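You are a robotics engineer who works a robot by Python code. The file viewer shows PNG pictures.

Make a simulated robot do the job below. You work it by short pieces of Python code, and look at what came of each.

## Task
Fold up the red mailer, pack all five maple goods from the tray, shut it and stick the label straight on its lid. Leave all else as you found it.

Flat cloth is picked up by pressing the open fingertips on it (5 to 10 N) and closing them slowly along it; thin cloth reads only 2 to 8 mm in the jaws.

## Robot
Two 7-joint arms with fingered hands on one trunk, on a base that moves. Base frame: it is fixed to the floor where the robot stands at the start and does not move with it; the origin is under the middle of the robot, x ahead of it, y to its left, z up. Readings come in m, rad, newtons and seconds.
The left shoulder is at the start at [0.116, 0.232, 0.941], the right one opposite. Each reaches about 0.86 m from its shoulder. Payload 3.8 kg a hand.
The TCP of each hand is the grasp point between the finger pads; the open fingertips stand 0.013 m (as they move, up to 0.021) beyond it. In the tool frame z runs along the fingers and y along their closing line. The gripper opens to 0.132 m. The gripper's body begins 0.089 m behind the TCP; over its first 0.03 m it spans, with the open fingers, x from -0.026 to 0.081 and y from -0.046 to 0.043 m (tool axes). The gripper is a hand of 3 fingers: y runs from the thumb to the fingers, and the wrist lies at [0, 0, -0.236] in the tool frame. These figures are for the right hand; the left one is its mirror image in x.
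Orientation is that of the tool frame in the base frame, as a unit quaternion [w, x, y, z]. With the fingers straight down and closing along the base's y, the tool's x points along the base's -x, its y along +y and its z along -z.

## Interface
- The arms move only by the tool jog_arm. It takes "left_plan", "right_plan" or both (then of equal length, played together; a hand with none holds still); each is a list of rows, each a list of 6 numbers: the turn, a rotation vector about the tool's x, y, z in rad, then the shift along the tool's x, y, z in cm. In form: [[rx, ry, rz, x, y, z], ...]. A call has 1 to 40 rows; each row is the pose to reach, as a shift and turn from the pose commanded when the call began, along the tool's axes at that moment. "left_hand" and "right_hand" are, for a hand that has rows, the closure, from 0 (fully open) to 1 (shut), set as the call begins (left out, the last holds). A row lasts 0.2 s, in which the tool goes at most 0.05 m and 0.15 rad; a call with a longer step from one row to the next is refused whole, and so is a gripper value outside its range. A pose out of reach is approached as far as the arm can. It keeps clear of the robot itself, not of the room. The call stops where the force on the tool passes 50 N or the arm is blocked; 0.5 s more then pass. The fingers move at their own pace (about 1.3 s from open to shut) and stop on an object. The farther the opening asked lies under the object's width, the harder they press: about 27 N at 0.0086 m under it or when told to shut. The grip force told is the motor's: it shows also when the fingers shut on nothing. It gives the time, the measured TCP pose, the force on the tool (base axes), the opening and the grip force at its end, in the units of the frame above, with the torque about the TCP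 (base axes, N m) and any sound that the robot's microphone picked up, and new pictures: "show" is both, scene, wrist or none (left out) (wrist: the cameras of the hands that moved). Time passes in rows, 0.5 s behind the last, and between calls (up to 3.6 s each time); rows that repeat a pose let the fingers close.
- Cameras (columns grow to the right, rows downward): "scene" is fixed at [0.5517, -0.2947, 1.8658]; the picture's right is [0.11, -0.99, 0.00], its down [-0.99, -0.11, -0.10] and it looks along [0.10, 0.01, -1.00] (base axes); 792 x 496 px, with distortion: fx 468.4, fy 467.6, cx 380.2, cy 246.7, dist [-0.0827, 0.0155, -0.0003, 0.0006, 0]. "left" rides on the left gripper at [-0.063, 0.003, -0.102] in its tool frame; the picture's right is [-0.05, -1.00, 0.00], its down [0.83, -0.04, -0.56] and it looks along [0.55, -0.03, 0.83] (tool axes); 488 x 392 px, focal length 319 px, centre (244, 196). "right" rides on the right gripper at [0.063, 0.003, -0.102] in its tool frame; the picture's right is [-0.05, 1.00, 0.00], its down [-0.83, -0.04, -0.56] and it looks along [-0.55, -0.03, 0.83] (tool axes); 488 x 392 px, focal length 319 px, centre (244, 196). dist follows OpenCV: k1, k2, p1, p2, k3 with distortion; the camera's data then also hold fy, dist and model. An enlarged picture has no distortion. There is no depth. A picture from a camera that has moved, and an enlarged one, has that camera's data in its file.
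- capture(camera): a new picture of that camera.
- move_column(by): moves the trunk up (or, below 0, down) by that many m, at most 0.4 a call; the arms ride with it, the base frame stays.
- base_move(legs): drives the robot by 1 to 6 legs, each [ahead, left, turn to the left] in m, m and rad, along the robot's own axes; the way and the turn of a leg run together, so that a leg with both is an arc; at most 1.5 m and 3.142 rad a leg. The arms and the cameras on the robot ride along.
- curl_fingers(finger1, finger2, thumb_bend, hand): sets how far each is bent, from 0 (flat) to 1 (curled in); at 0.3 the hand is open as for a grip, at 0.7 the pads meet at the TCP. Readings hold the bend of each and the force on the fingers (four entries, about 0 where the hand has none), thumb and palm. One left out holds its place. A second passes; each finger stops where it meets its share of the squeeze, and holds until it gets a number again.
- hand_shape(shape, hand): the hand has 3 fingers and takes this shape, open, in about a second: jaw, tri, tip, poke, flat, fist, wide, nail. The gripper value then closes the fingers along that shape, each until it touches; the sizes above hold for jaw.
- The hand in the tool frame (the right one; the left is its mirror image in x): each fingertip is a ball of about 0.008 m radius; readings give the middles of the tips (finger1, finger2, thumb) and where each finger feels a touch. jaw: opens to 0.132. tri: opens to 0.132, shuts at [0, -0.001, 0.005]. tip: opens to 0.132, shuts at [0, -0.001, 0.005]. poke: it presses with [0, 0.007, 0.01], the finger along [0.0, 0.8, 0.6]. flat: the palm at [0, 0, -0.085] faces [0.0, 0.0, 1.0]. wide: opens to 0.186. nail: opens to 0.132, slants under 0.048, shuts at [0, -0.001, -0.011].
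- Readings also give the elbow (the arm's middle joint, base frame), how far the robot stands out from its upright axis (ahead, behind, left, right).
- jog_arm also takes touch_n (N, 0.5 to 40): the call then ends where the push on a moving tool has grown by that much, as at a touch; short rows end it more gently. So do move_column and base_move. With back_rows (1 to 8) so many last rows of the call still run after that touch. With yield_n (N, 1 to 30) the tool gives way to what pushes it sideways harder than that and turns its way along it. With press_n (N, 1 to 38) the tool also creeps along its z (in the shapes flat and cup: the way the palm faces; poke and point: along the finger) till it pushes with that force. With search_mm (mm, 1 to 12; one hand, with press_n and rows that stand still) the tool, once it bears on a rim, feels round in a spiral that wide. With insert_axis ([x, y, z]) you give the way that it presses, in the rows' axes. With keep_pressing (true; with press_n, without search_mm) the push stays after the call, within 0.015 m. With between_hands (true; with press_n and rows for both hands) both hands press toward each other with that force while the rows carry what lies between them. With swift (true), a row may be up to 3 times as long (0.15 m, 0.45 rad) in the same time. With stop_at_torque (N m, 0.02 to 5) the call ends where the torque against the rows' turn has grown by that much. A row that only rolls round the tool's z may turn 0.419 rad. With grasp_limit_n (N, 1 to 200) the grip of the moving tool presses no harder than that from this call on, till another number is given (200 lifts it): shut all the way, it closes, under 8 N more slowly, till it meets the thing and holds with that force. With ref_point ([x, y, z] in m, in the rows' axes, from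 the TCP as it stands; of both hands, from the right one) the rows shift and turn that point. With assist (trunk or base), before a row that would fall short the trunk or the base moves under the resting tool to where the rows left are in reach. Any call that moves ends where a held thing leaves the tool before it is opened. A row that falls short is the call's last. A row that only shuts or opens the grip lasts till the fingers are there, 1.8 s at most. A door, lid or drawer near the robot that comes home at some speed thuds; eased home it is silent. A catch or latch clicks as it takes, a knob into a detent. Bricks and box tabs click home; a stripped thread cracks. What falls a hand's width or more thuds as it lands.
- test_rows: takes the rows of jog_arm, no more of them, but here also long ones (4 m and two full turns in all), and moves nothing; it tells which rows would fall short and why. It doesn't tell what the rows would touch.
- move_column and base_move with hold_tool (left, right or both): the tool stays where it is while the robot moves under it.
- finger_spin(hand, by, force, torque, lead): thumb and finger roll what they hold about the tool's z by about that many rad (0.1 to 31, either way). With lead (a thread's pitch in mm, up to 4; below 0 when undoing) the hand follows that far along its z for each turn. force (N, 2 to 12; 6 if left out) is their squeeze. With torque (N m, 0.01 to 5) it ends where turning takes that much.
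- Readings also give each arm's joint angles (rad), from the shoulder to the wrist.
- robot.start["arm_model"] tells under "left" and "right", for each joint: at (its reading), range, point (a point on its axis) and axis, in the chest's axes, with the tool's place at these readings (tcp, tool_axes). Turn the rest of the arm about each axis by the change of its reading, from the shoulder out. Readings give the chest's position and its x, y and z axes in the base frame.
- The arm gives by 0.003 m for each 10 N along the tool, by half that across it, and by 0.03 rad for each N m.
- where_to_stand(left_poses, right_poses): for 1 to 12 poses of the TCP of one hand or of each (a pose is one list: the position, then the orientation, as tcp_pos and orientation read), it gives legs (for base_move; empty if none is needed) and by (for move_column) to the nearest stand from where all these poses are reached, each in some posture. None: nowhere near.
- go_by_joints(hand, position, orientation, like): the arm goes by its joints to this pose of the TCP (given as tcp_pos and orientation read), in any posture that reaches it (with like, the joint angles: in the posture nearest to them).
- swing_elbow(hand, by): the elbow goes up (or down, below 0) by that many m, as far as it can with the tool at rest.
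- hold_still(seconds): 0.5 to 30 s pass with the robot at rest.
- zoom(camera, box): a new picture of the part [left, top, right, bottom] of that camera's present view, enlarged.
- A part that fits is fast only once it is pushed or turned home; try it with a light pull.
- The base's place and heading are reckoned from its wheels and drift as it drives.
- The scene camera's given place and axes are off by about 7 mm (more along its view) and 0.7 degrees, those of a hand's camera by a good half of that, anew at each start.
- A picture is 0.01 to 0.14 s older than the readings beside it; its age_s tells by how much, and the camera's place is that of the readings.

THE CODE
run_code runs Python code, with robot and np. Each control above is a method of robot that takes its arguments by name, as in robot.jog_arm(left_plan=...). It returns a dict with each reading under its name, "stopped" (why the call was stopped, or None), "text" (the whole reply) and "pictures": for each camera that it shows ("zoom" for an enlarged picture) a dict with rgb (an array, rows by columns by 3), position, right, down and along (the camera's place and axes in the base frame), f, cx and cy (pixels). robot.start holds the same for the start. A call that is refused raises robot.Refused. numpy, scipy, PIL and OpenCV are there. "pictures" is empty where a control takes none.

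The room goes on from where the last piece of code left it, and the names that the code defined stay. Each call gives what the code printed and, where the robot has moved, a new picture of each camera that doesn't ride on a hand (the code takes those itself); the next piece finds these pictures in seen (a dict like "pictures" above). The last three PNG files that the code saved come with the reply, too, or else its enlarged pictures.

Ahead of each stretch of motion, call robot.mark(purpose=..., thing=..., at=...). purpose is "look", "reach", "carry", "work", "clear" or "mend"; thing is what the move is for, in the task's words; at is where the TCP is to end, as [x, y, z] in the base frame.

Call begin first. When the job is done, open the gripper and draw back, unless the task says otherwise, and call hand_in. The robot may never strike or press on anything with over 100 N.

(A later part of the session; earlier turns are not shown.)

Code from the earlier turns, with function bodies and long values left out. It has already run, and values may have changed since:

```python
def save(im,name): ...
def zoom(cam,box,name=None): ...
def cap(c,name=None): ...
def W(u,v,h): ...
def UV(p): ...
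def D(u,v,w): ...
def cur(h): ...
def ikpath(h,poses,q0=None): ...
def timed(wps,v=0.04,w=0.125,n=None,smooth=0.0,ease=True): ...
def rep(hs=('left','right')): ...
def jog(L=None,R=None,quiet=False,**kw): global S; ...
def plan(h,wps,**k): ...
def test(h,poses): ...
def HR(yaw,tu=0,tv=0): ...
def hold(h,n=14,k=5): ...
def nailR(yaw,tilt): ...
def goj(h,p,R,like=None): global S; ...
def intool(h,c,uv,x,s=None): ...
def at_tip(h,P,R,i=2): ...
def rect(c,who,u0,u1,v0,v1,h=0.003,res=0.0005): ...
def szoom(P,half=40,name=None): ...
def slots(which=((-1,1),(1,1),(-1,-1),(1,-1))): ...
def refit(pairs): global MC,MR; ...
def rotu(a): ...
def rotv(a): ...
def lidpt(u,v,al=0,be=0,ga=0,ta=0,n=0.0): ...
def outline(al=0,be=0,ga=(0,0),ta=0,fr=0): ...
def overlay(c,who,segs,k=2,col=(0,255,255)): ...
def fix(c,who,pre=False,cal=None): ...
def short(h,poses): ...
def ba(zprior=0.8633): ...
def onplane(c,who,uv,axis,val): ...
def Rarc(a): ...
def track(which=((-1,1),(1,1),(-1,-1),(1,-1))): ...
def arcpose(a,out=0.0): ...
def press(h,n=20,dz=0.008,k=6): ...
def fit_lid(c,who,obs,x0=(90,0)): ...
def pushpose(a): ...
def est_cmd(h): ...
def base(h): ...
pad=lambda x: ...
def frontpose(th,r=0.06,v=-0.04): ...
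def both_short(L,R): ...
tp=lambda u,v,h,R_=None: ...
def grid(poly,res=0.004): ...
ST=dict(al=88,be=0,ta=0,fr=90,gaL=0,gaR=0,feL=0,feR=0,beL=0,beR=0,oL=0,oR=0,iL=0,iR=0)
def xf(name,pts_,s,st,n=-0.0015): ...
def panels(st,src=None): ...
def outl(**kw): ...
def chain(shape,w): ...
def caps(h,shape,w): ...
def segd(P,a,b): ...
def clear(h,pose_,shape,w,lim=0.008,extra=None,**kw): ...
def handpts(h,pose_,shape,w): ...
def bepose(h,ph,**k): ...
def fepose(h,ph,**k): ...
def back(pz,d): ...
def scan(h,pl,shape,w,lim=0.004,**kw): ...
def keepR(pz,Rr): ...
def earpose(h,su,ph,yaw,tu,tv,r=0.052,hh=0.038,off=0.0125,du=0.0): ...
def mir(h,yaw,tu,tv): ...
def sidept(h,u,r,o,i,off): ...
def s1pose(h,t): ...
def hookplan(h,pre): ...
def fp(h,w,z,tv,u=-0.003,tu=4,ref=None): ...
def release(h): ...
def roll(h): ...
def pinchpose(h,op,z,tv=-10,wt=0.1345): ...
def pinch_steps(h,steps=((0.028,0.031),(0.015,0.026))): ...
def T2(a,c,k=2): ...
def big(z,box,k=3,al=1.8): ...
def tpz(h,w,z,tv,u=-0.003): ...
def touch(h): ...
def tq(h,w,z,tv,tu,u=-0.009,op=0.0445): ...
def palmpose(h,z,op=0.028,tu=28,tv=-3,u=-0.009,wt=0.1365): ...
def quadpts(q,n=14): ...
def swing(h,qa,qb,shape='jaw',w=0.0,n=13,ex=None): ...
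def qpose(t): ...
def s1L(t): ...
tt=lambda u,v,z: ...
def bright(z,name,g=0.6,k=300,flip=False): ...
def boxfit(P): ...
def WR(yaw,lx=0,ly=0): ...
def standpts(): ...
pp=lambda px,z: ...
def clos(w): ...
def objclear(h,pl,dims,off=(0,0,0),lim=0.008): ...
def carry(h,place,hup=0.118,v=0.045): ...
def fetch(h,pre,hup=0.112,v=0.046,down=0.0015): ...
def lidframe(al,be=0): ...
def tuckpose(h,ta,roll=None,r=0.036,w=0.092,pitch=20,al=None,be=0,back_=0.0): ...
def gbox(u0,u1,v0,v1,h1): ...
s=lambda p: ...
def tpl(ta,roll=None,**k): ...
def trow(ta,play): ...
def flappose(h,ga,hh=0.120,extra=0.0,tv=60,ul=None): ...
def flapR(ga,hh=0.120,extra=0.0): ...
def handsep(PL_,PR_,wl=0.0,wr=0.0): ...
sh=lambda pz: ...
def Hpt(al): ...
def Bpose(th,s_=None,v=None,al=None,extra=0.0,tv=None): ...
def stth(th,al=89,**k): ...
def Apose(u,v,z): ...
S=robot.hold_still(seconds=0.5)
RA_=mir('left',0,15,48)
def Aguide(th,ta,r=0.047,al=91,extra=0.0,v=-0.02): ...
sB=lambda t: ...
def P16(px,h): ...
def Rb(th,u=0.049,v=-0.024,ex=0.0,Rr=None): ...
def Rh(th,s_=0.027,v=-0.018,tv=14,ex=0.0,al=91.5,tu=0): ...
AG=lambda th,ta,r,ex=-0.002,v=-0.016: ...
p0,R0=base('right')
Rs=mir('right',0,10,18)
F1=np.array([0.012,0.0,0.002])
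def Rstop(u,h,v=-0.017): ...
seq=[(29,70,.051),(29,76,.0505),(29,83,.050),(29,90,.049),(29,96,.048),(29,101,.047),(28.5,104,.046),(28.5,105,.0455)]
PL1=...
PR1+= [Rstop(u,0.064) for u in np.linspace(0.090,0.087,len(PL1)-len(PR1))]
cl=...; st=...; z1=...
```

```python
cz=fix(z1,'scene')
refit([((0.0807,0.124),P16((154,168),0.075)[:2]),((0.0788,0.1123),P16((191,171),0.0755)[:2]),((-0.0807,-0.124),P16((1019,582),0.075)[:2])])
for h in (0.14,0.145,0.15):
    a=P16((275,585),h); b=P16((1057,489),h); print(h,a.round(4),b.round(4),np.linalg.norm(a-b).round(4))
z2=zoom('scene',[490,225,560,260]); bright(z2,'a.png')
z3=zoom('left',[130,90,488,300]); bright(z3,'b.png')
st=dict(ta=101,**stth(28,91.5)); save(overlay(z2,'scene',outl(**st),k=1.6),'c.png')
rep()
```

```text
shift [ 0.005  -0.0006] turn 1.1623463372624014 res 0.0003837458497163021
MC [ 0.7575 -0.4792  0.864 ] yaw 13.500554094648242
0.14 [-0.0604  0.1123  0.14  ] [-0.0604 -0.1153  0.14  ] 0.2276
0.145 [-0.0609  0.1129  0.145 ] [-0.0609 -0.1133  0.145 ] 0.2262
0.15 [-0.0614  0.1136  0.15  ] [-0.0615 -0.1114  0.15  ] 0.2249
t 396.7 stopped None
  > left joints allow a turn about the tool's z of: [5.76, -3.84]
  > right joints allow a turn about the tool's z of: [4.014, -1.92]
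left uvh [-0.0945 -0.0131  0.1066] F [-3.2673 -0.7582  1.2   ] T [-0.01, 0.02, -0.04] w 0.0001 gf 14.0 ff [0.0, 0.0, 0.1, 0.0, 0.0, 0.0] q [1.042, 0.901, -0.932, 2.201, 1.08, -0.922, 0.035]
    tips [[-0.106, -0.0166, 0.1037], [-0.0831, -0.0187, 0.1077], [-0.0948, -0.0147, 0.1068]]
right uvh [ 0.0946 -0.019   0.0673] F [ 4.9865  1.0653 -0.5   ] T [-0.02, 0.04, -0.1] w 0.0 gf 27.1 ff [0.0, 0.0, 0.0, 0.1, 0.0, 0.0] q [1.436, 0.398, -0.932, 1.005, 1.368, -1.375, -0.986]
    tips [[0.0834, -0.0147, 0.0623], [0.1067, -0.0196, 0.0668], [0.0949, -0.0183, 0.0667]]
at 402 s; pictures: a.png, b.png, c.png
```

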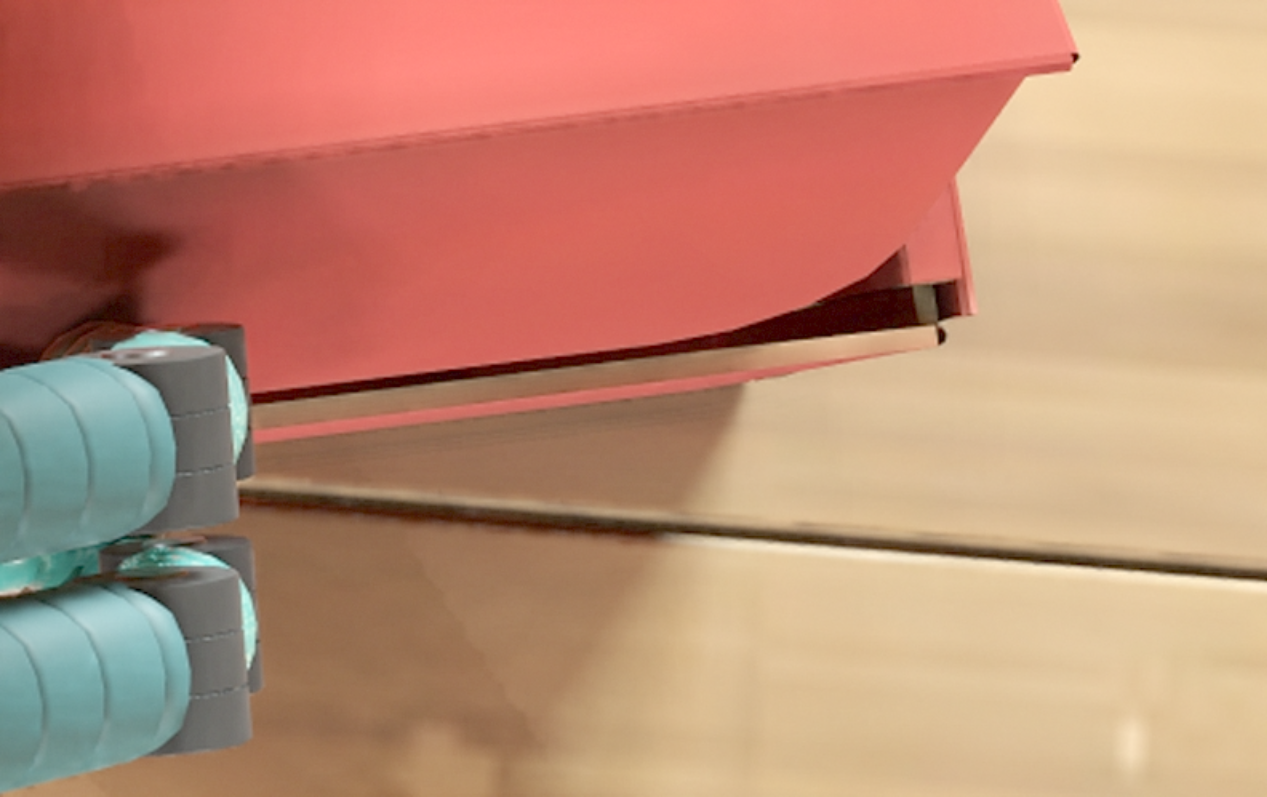

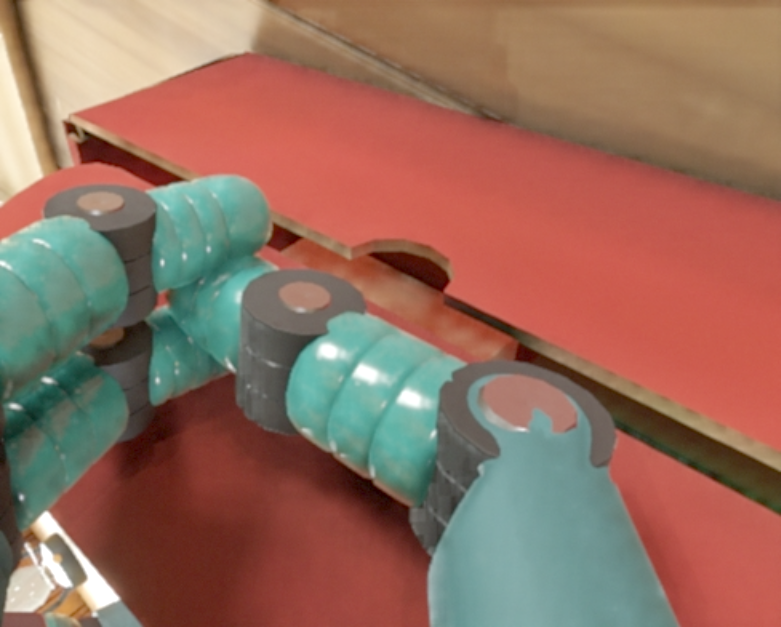

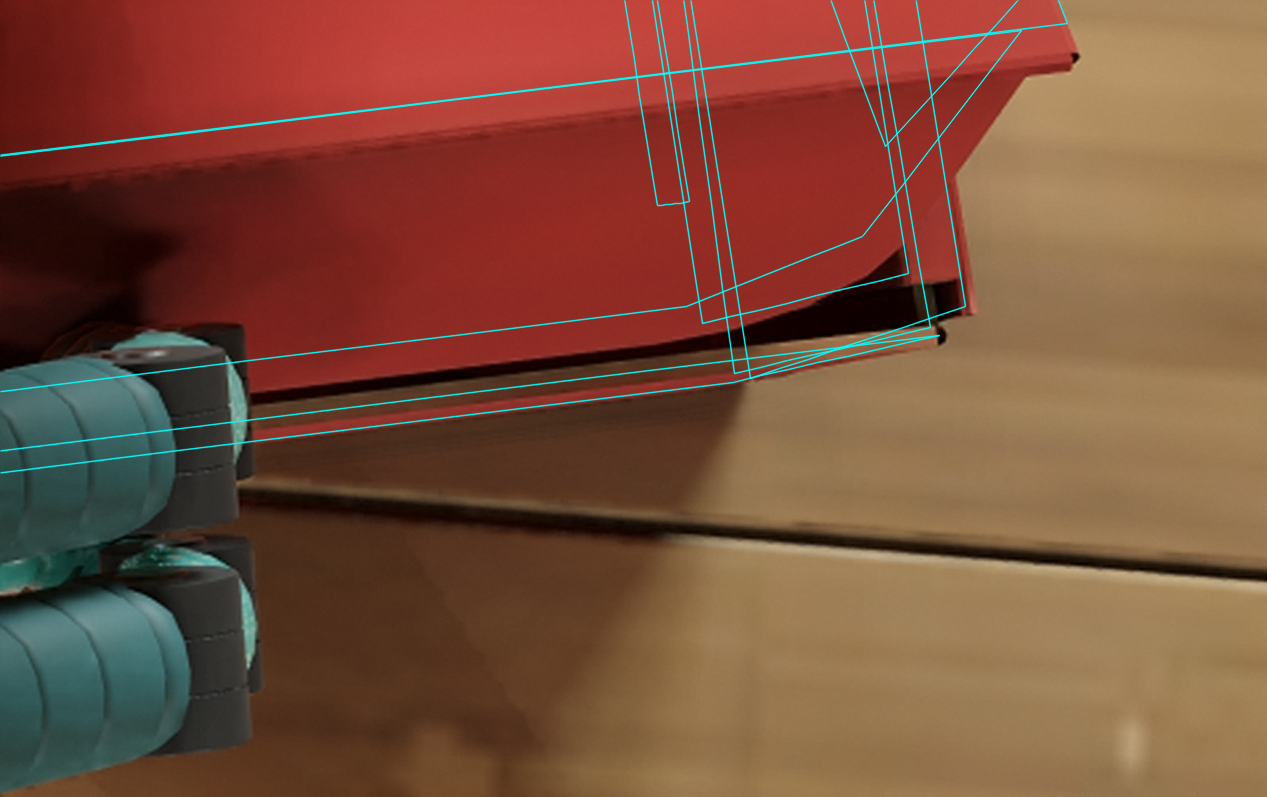

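```python
p0,R0=base('left'); q0,Q0=base('right'); print(UV(p0),UV(q0))
PL1=[(p0+D(du,0,dh),R0) for du,dh in [(0.002,0),(0.0035,-0.001),(0.004,-0.005),(0.004,-0.010),(0.0035,-0.015),(0.003,-0.018),(0.003,-0.018)]]
PR1=[(q0+D(du,0,0),Q0) for du in [-0.001,-0.002,-0.002,-0.002,-0.002,-0.002,-0.002]]
print(clear('left',PL1[-1],'jaw',0.0,lim=0.008,ta=105,**stth(20,91.5)))
if not both_short(PL1,PR1):
    robot.mark(purpose='work',thing='mailer tuck flap',at=[float(x) for x in PL1[-1][0]])
    jog(L=PL1,R=PR1)
    z1=zoom('scene',[405,150,565,270]); bright(z1,'a.png'); z2=zoom('scene',[490,225,560,260]); bright(z2,'b.png'); cl=cap('left'); bright(cl,'c.png')
```

```text
[-0.0931 -0.0129  0.1089] [ 0.0931 -0.0192  0.0679]
{'tuck': (-0.0021, 'f2d'), 'lid': (0.0068, 'f2m'), 'front': (0.0003, 'thd')}
t 405.9 stopped None
  > left joints allow a turn about the tool's z of: [5.76, -3.84]
  > right joints allow a turn about the tool's z of: [4.014, -1.92]
left uvh [-0.0912 -0.012   0.0872] F [-4.193  -0.3303  1.3   ] T [-0.02, -0.04, -0.02] w 0.0001 gf 27.3 ff [0.0, 0.1, 0.0, 0.1, 0.0, 0.0] q [1.011, 0.89, -0.953, 2.176, 1.049, -0.894, 0.009]
    tips [[-0.1027, -0.0155, 0.0843], [-0.0798, -0.0175, 0.0883], [-0.0914, -0.0135, 0.0874]]
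right uvh [ 0.0922 -0.0196  0.0675] F [ 5.7682  0.4663 -0.8   ] T [-0.01, 0.03, -0.08] w 0.0 gf 26.8 ff [0.0, 0.0, 0.0, 0.0, 0.1, 0.0] q [1.431, 0.407, -0.932, 1.025, 1.367, -1.377, -0.976]
    tips [[0.081, -0.0153, 0.0625], [0.1043, -0.0203, 0.067], [0.0925, -0.0189, 0.0669]]
at 408 s; pictures: scene, a.png, b.png, c.png
```

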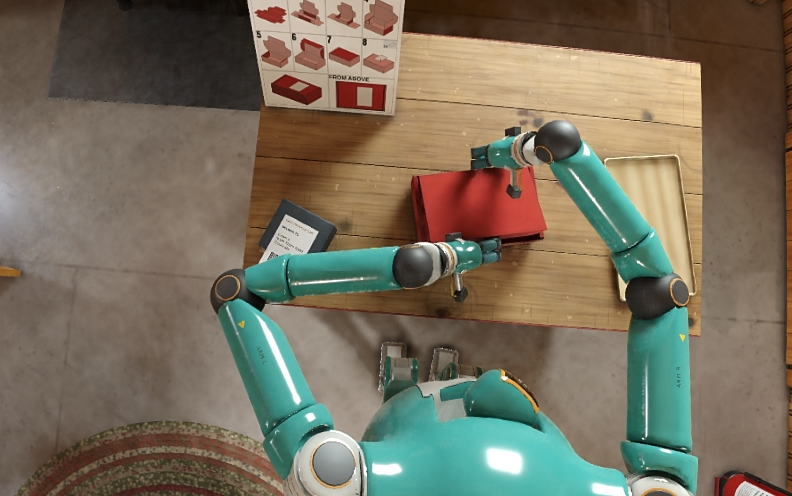

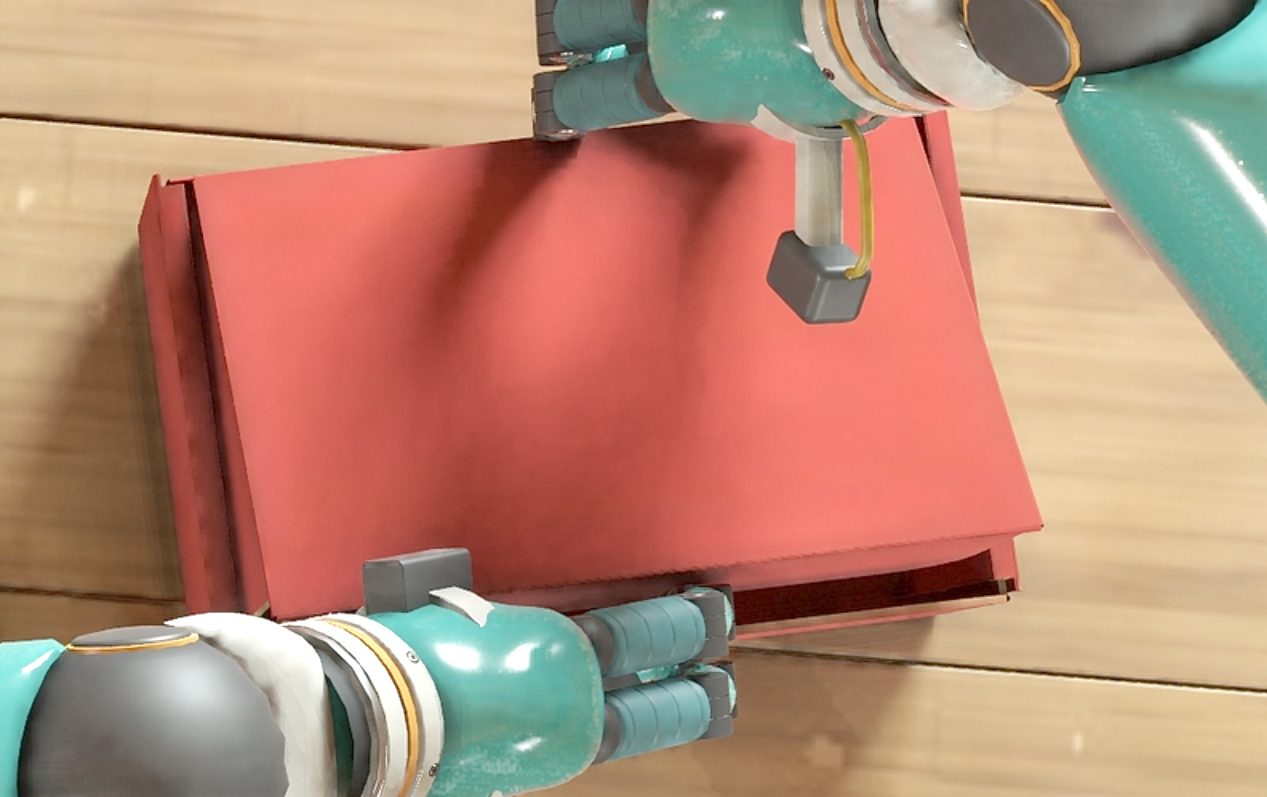

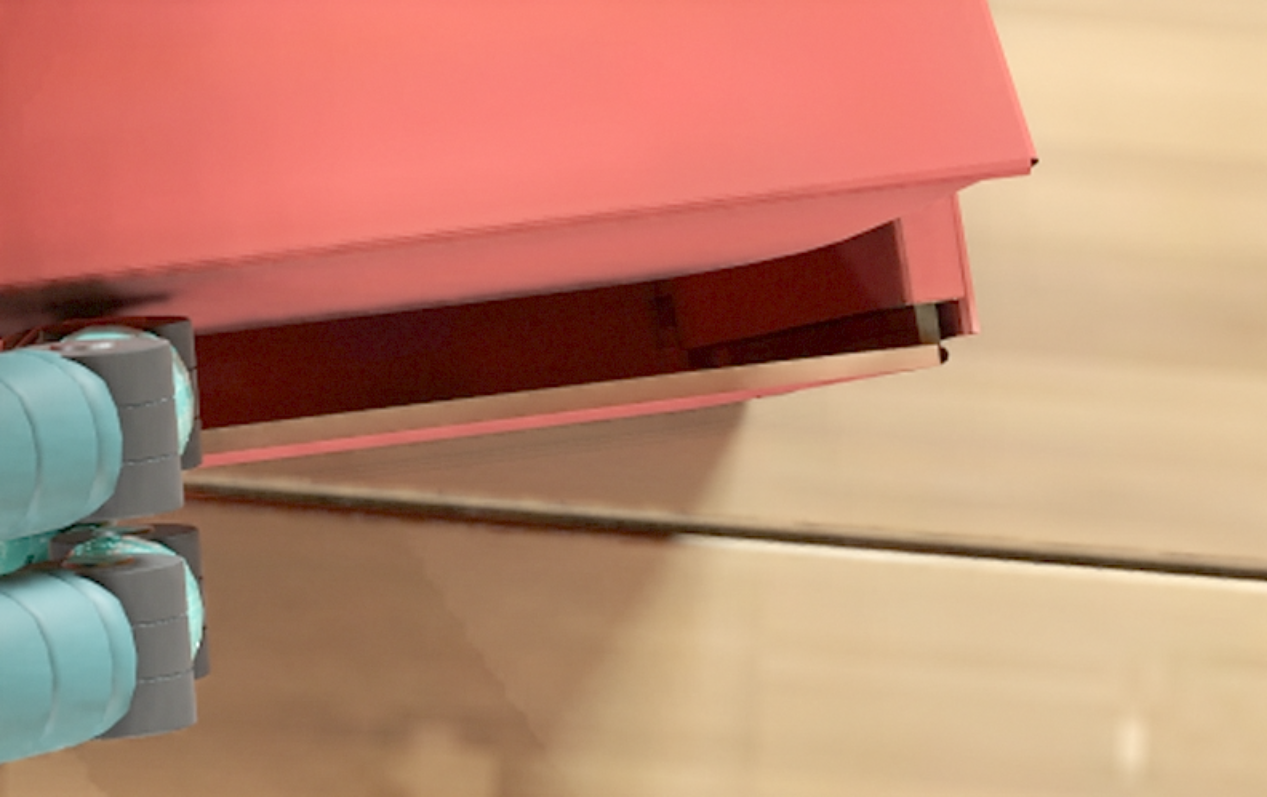

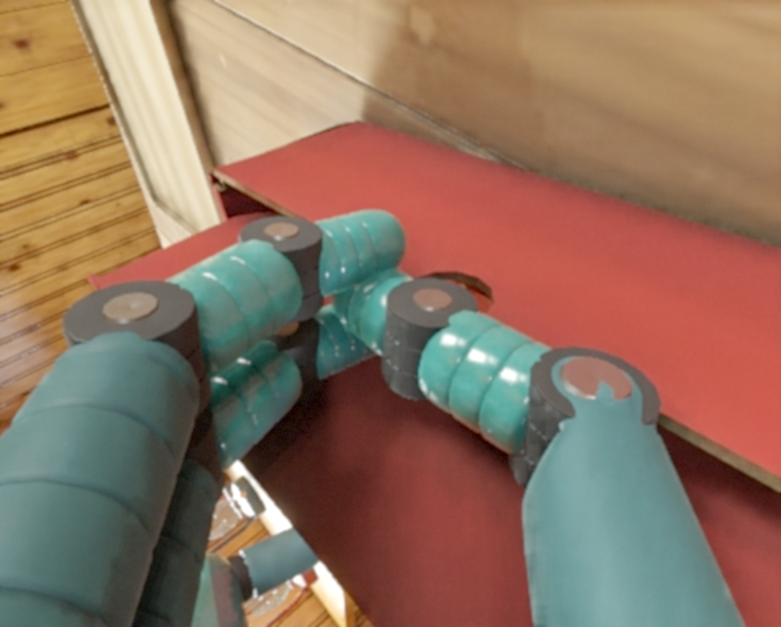

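```python
cz=fix(z1,'scene')
refit([((0.0807,0.124),P16((157,174),0.075)[:2]),((0.0788,0.1123),P16((194,177),0.0755)[:2]),((-0.0807,-0.124),P16((1019,591),0.075)[:2])])
print(P16((1043,528),0.13))
p0,R0=base('left'); q0,Q0=base('right')
Rp=mir('right',0,0,12)
def Rtop(u,h,v=-0.012,Rr=None):
    Rr=Rp if Rr is None else Rr; return (W(u,v,h)-Rr@np.array([0,0,0.002]),Rr)
PL1=[(p0+D(-0.003,0,0),R0),(p0+D(-0.007,0,0),R0),(p0+D(-0.012,0,0),R0)]
PL1+=timed([PL1[-1],(W(-0.12,0.01,0.097),R0),(W(-0.135,0.13,0.125),R0)],v=0.035,smooth=0.01)
PR1=[(q0,Q0),(q0+D(0.002,0,0),Q0),(q0+D(0.006,0,0.004),Q0)]
PR1+=timed([PR1[-1],Rtop(0.10,0.105,Rr=Q0),Rtop(0.03,0.135),Rtop(-0.038,0.152),Rtop(-0.042,0.137)],v=0.035,smooth=0.01)
PR1+=[Rtop(-0.043,h) for h in (0.128,0.119,0.110,0.102,0.095,0.090,0.088)]
print([UV(p).round(3).tolist() for p,_ in PL1]); print([UV(p).round(3).tolist() for p,_ in PR1])
print(handsep(PL1,PR1)); scan('right',PR1[2:-7],'jaw',0.0,lim=0.004,ta=102,**stth(21,91.5)); scan('left',PL1[2:],'jaw',0.0,lim=0.004,ta=100,**stth(21,91.5))
print(both_short(PL1,PR1)); print(clear('right',PR1[-1],'jaw',0.0,lim=0.012,ta=90,**stth(0,91.5)))
```

```text
shift [-0.0024 -0.0002] turn -0.2457224198554977 res 0.00026880534023571157
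MC [ 0.7552 -0.4799  0.864 ] yaw 13.254831674792745
[-0.0673 -0.1134  0.13  ]
[[-0.091, -0.013, 0.091], [-0.095, -0.013, 0.091], [-0.1, -0.013, 0.091], [-0.109, -0.002, 0.094], [-0.122, 0.023, 0.1], [-0.126, 0.055, 0.108], [-0.13, 0.087, 0.115], [-0.133, 0.116, 0.122], [-0.135, 0.13, 0.125]]
[[0.094, -0.019, 0.068], [0.096, -0.019, 0.068], [0.1, -0.019, 0.072], [0.1, -0.016, 0.087], [0.089, -0.013, 0.112], [0.058, -0.012, 0.125], [0.027, -0.012, 0.138], [-0.006, -0.012, 0.146], [-0.036, -0.012, 0.152], [-0.042, -0.012, 0.139], [-0.043, -0.012, 0.13], [-0.043, -0.012, 0.121], [-0.043, -0.012, 0.112], [-0.043, -0.012, 0.104], [-0.043, -0.012, 0.097], [-0.043, -0.012, 0.092], [-0.043, -0.012, 0.09]]
[0.079, 0.085, 0.094, 0.108, 0.125, 0.129, 0.14, 0.132, 0.126, 0.119, 0.115, 0.113, 0.112, 0.109, 0.108, 0.107, 0.106]
 row 0 {'back': (-0.0033, 'f1d'), 'lid': (-0.0025, 'f1d')}
 row 1 {'back': (0.0015, 'f1d'), 'lid': (0.0009, 'f1d')}
 row 7 {'lid': (-0.002, 'f1d'), 'tuck': (0.0038, 'f1d')}
 row 0 {'tuck': (0.0039, 'f2d')}
False
{'lid': (-0.002, 'thd')}
at 410 s; pictures: scene
```

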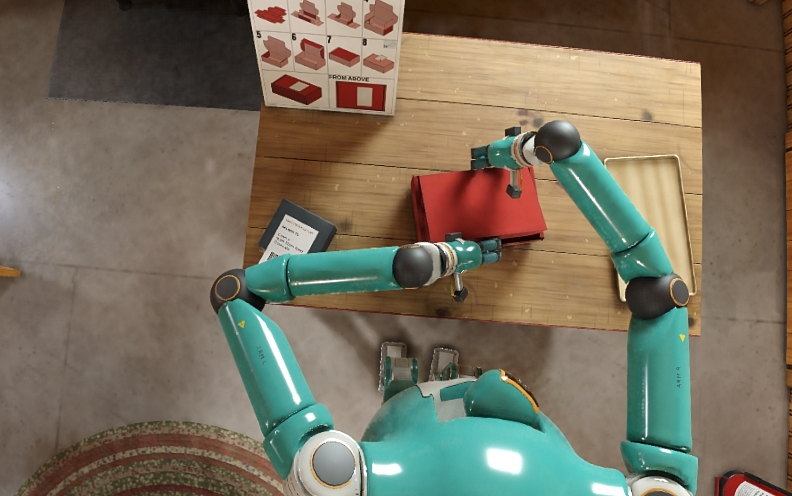

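```python
robot.mark(purpose='reach',thing='mailer lid',at=[float(x) for x in PR1[9][0]])
jog(L=PL1,R=PR1[:9]+[Rtop(-0.041,0.141)])
z1=zoom('scene',[405,150,565,270]); bright(z1,'a.png'); cl=cap('left'); bright(cl,'b.png'); cr=cap('right'); bright(cr,'c.png')
```

```text
t 413.1 stopped None
  > left joints allow a turn about the tool's z of: [2.793, -3.316]
  > right joints allow a turn about the tool's z of: [3.491, -2.443]
left uvh [-0.1371  0.1314  0.1218] F [0.  0.  0.4] T [-0.02, 0.03, -0.04] w 0.0001 gf 27.1 ff [0.1, 0.0, 0.0, 0.0, 0.0, 0.0] q [0.581, 1.358, -0.518, 2.513, 1.368, -0.803, -0.213]
    tips [[-0.1482, 0.1277, 0.1165], [-0.125, 0.1272, 0.1221], [-0.1373, 0.1299, 0.122]]
right uvh [-0.0404 -0.0127  0.1426] F [ 0.4638 -0.212   0.    ] T [-0.01, 0.02, 0.01] w 0.0 gf 27.6 ff [0.1, 0.1, 0.0, 0.1, 0.0, 0.0] q [1.463, 0.599, -0.911, 1.585, 1.532, -1.688, -0.564]
    tips [[-0.0528, -0.0098, 0.1401], [-0.0286, -0.013, 0.1401], [-0.0403, -0.012, 0.1419]]
at 415 s; pictures: scene, a.png, b.png, c.png
```

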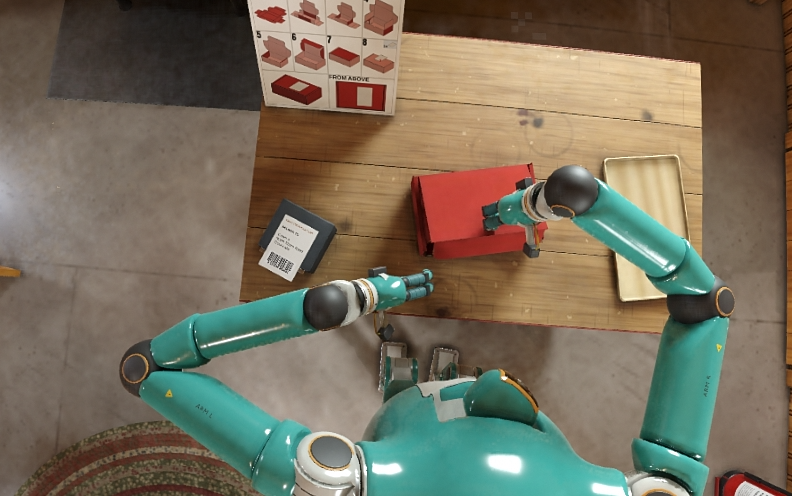

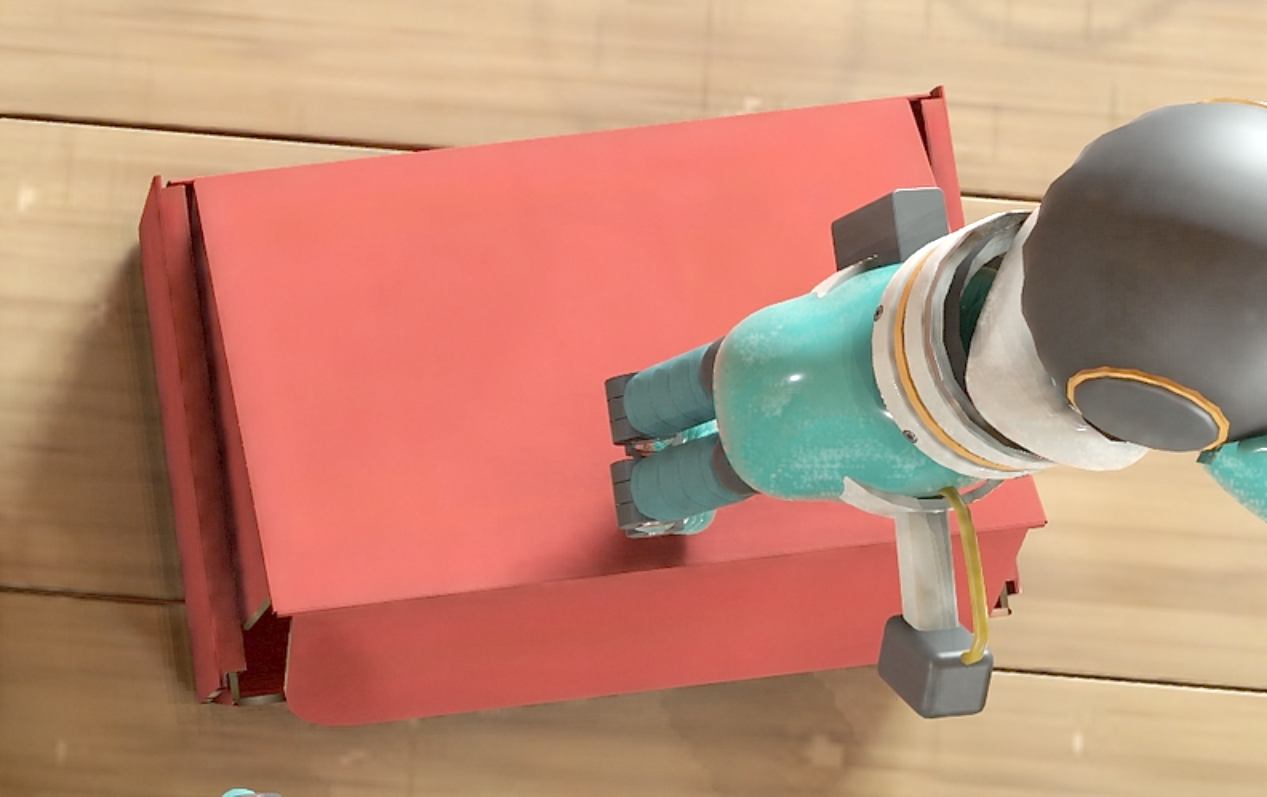

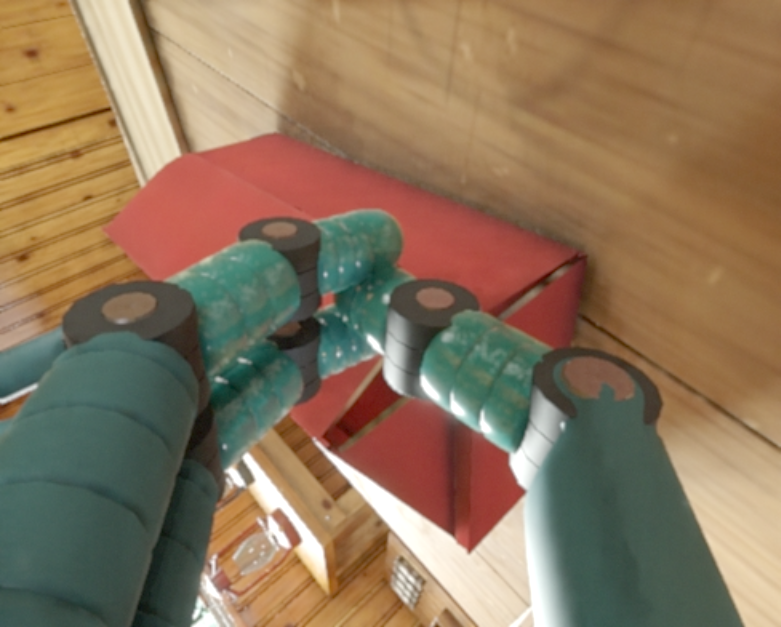

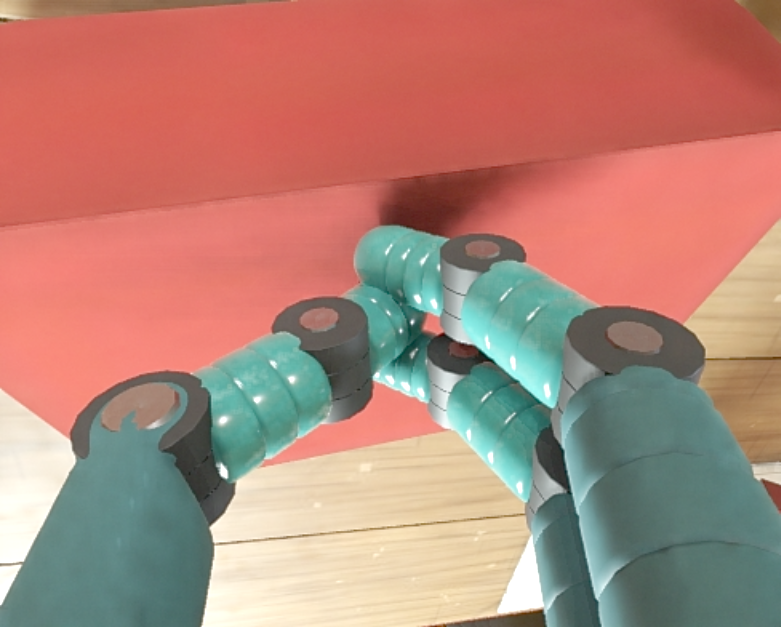

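```python
z2=zoom('scene',[420,228,470,266]); bright(z2,'a.png')
z3=zoom('scene',[505,222,555,260]); bright(z3,'b.png')
z4=zoom('left',[40,60,400,350]); bright(z4,'c.png')
```

```text
at 419 s; pictures: a.png, b.png, c.png
```

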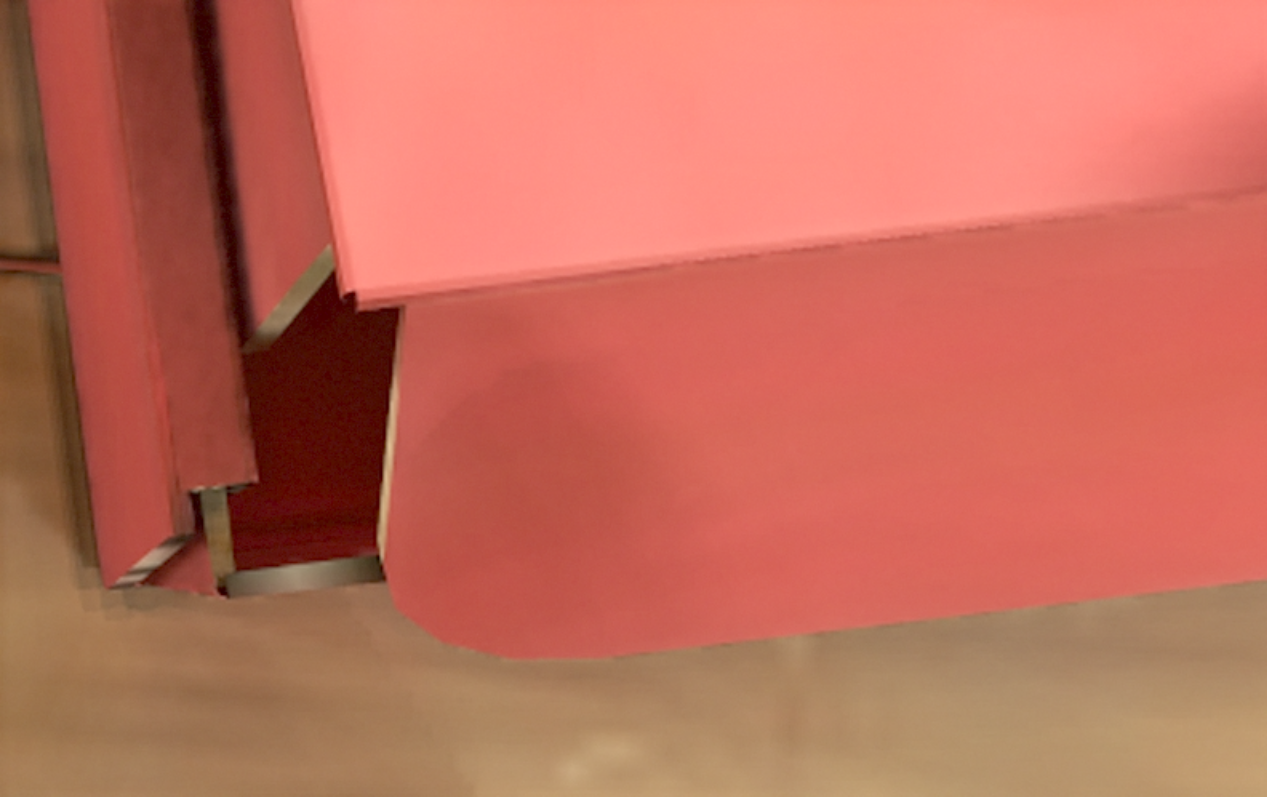

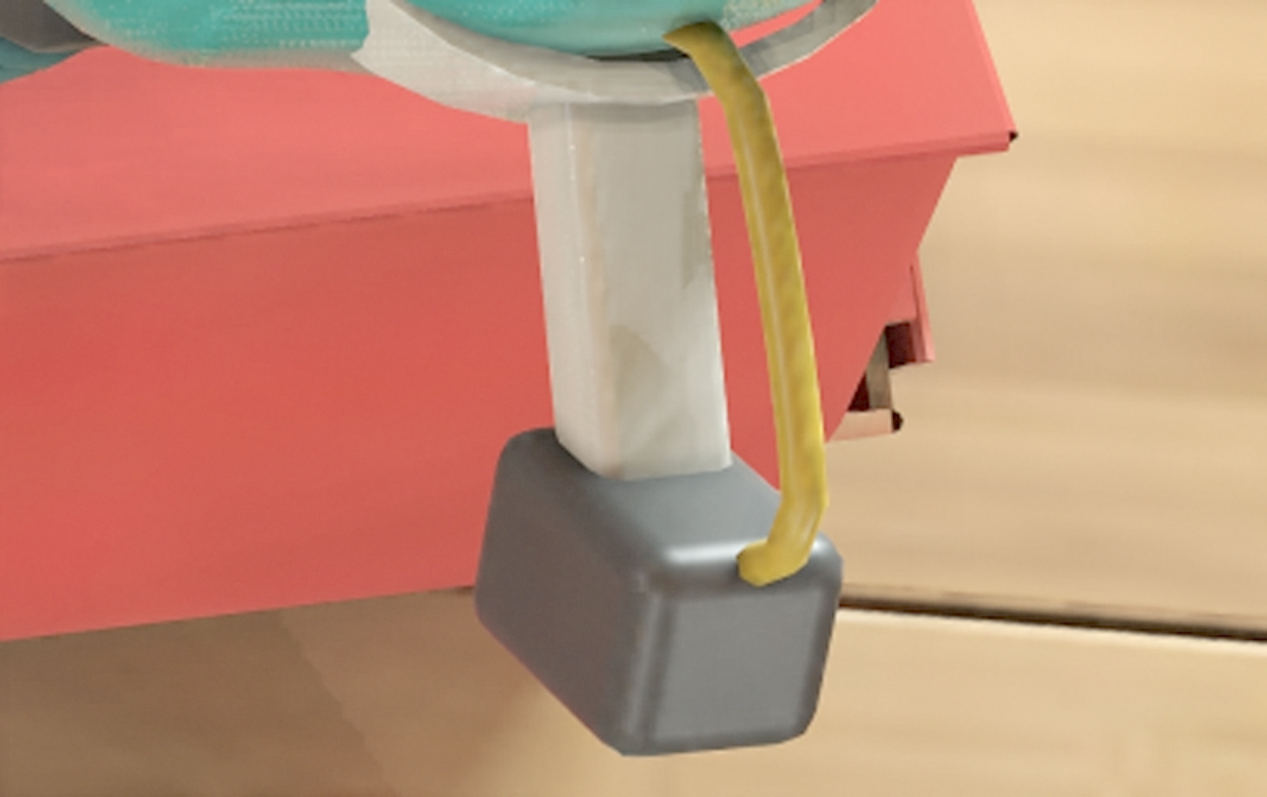

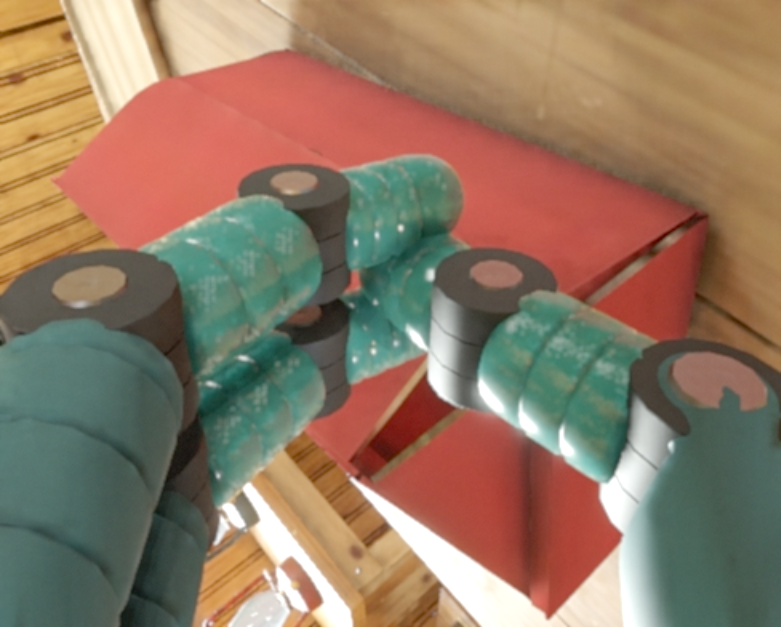

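```python
cz=fix(z1,'scene')
print('backL',P16((157,175),0.075),'backR',P16((941,86),0.075),'frontR',P16((1019,591),0.075))
for h in (0.13,0.135,0.14):
    a=P16((275,615),h); b=P16((1046,524),h); print(h,a.round(4),b.round(4),np.linalg.norm(a-b).round(4))
cz=fix(z2,'scene'); print('wall inner/outer',P16((300,563),0.0723),P16((300,589),0.0723),'tip',P16((700,648),0.075),P16((1200,587),0.075),'crease',P16((700,264),0.135))
cz=fix(z3,'scene'); print('wall R',P16((870,410),0.0723),P16((870,436),0.0723),'tip',P16((300,606),0.075))
print(clear('right',cur('right'),'jaw',0.0,lim=0.012,ta=81,**stth(23,91.5)))
st=dict(ta=81,fr=84,**stth(22.5,91.5)); save(overlay(z1,'scene',outl(**st),k=1.6),'a.png'); save(overlay(cl,'left',outl(**st)),'b.png')
```

```text
backL [0.0806 0.1239 0.075 ] backR [ 0.08   -0.1242  0.075 ] frontR [-0.0807 -0.124   0.075 ]
0.13 [-0.0661  0.1121  0.13  ] [-0.0662 -0.1144  0.13  ] 0.2265
0.135 [-0.0666  0.1127  0.135 ] [-0.0667 -0.1125  0.135 ] 0.2252
0.14 [-0.067   0.1134  0.14  ] [-0.0672 -0.1106  0.14  ] 0.2239
wall inner/outer [-0.085   0.1125  0.0723] [-0.0875  0.1129  0.0723] tip [-0.0978  0.0758  0.075 ] [-0.0977  0.0274  0.075 ] crease [-0.0668  0.0807  0.135 ]
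wall R [-0.0852 -0.1189  0.0723] [-0.0878 -0.1185  0.0723] tip [-0.0978 -0.0598  0.075 ]
{'lid': (-0.003, 'f1d'), 'tuck': (0.0026, 'f1d')}
at 419 s; pictures: a.png, b.png
```

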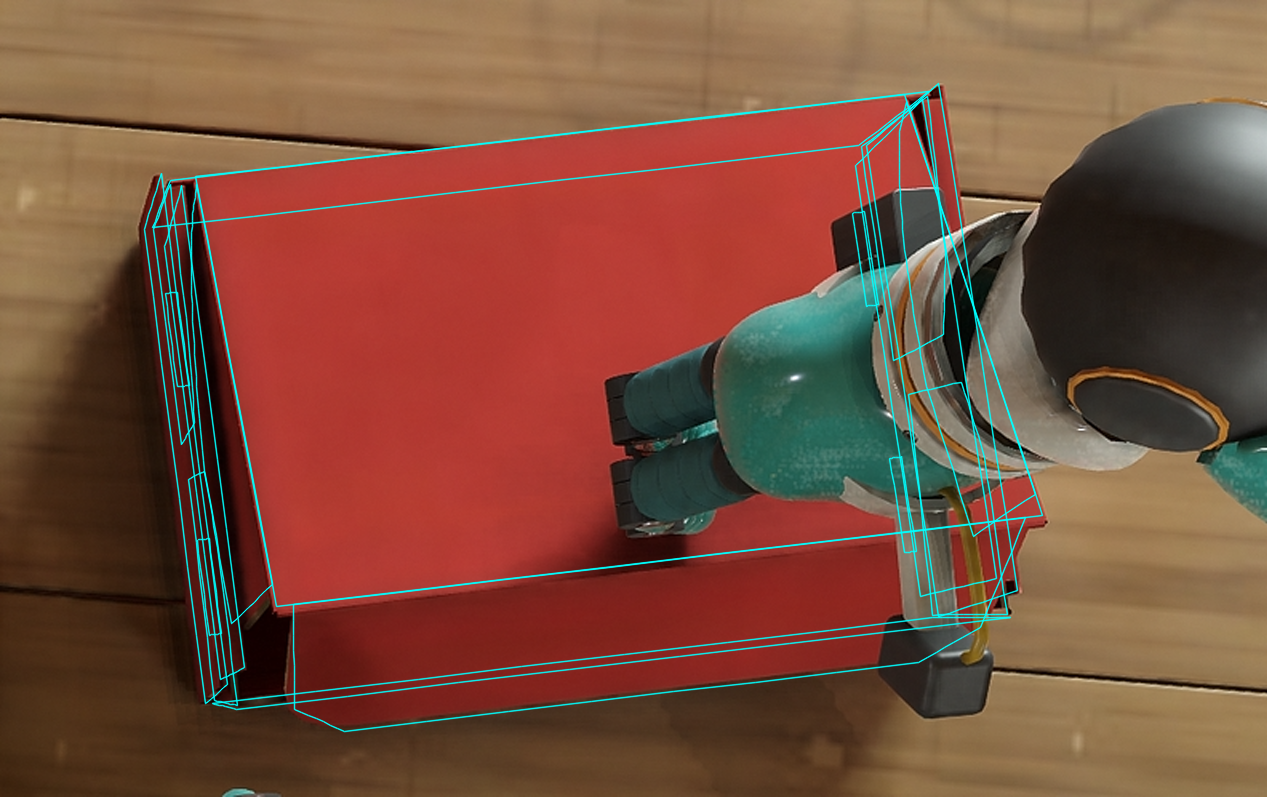

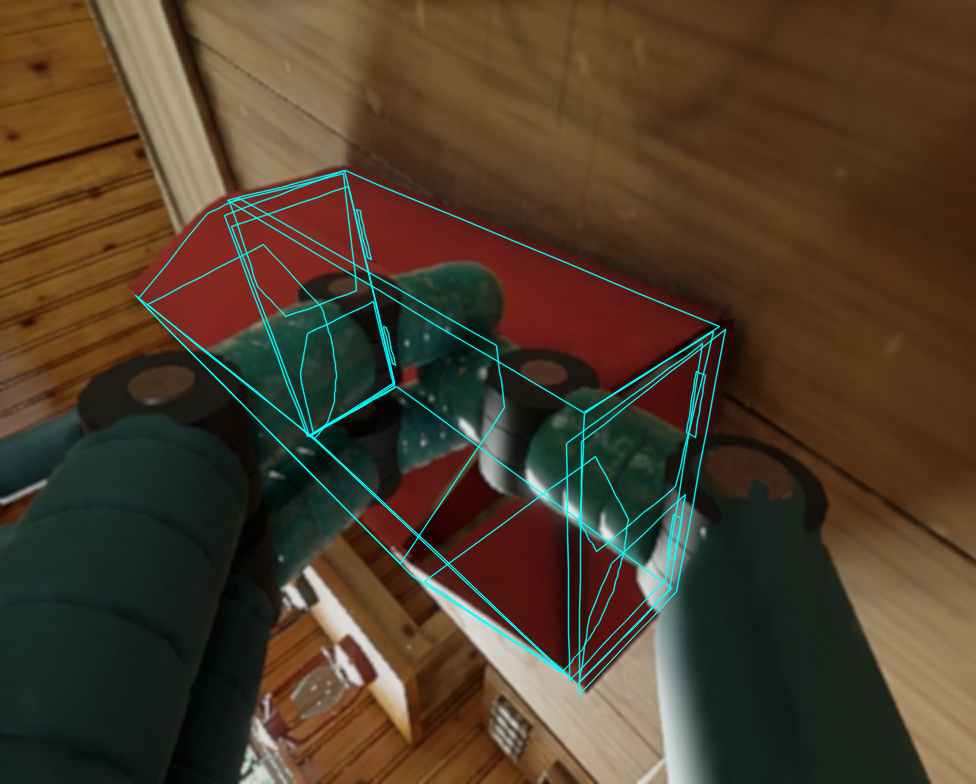

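```python
ST.update(ta=83,fr=85)
PR1=plan('right',[Rh(27.5,s_=0.05,v=-0.016,tv=12)],v=0.02)
a=AG(27.5,83,0.057,ex=0.004,v=-0.016)
PL1=plan('left',[(W(-0.132,0.03,0.113),RA_),a],v=0.04,smooth=0.01)
print([UV(p).round(3).tolist() for p,_ in PL1]); print([UV(p).round(3).tolist() for p,_ in PR1])
print(handsep(PL1,PR1)); scan('left',PL1,'jaw',0.0,lim=0.006,**stth(27.5,91.5));scan('left',PL1,'jaw',0.0,lim=0.006,**stth(23,91.5))
if not both_short(PL1,PR1):
    robot.mark(purpose='mend',thing='mailer tuck flap',at=[float(x) for x in PL1[-1][0]])
    jog(L=PL1,R=PR1)
    z1=zoom('scene',[405,150,565,270]); st=stth(27.5,91.5)
    save(overlay(z1,'scene',outl(**st),k=1.6),'a.png'); cl=cap('left'); save(overlay(cl,'left',outl(**st)),'c.png')
```

```text
[[-0.134, 0.112, 0.123], [-0.133, 0.076, 0.119], [-0.132, 0.036, 0.114], [-0.122, 0.002, 0.111], [-0.115, -0.015, 0.109]]
[[-0.034, -0.013, 0.14], [-0.019, -0.013, 0.135], [-0.003, -0.014, 0.128], [0.013, -0.015, 0.122], [0.029, -0.015, 0.116], [0.044, -0.016, 0.111], [0.051, -0.016, 0.108]]
[0.11, 0.098, 0.087, 0.069, 0.069, 0.08, 0.086]
t 423.1 stopped None
  > left joints allow a turn about the tool's z of: [5.585, -3.665]
  > right joints allow a turn about the tool's z of: [3.84, -2.094]
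left uvh [-0.1169 -0.0141  0.1055] F [0.3093 0.4408 0.3   ] T [0.01, 0.01, 0.03] w 0.0001 gf 27.1 ff [0.1, 0.1, 0.1, 0.0, 0.1, 0.1] q [0.92, 0.803, -0.81, 2.276, 0.995, -1.08, 0.04]
    tips [[-0.128, -0.0178, 0.1002], [-0.1049, -0.0177, 0.1061], [-0.1171, -0.0156, 0.1057]]
right uvh [ 0.05   -0.018   0.1082] F [ 0.2115 -1.2827  0.9   ] T [0.0, 0.0, 0.01] w 0.0 gf 27.1 ff [0.1, 0.0, 0.0, 0.1, 0.1, 0.0] q [1.534, 0.414, -0.958, 1.058, 1.464, -1.62, -0.899]
    tips [[0.0383, -0.0162, 0.1054], [0.0618, -0.0183, 0.1057], [0.0496, -0.0171, 0.1075]]
at 424 s; pictures: scene, a.png, c.png
```

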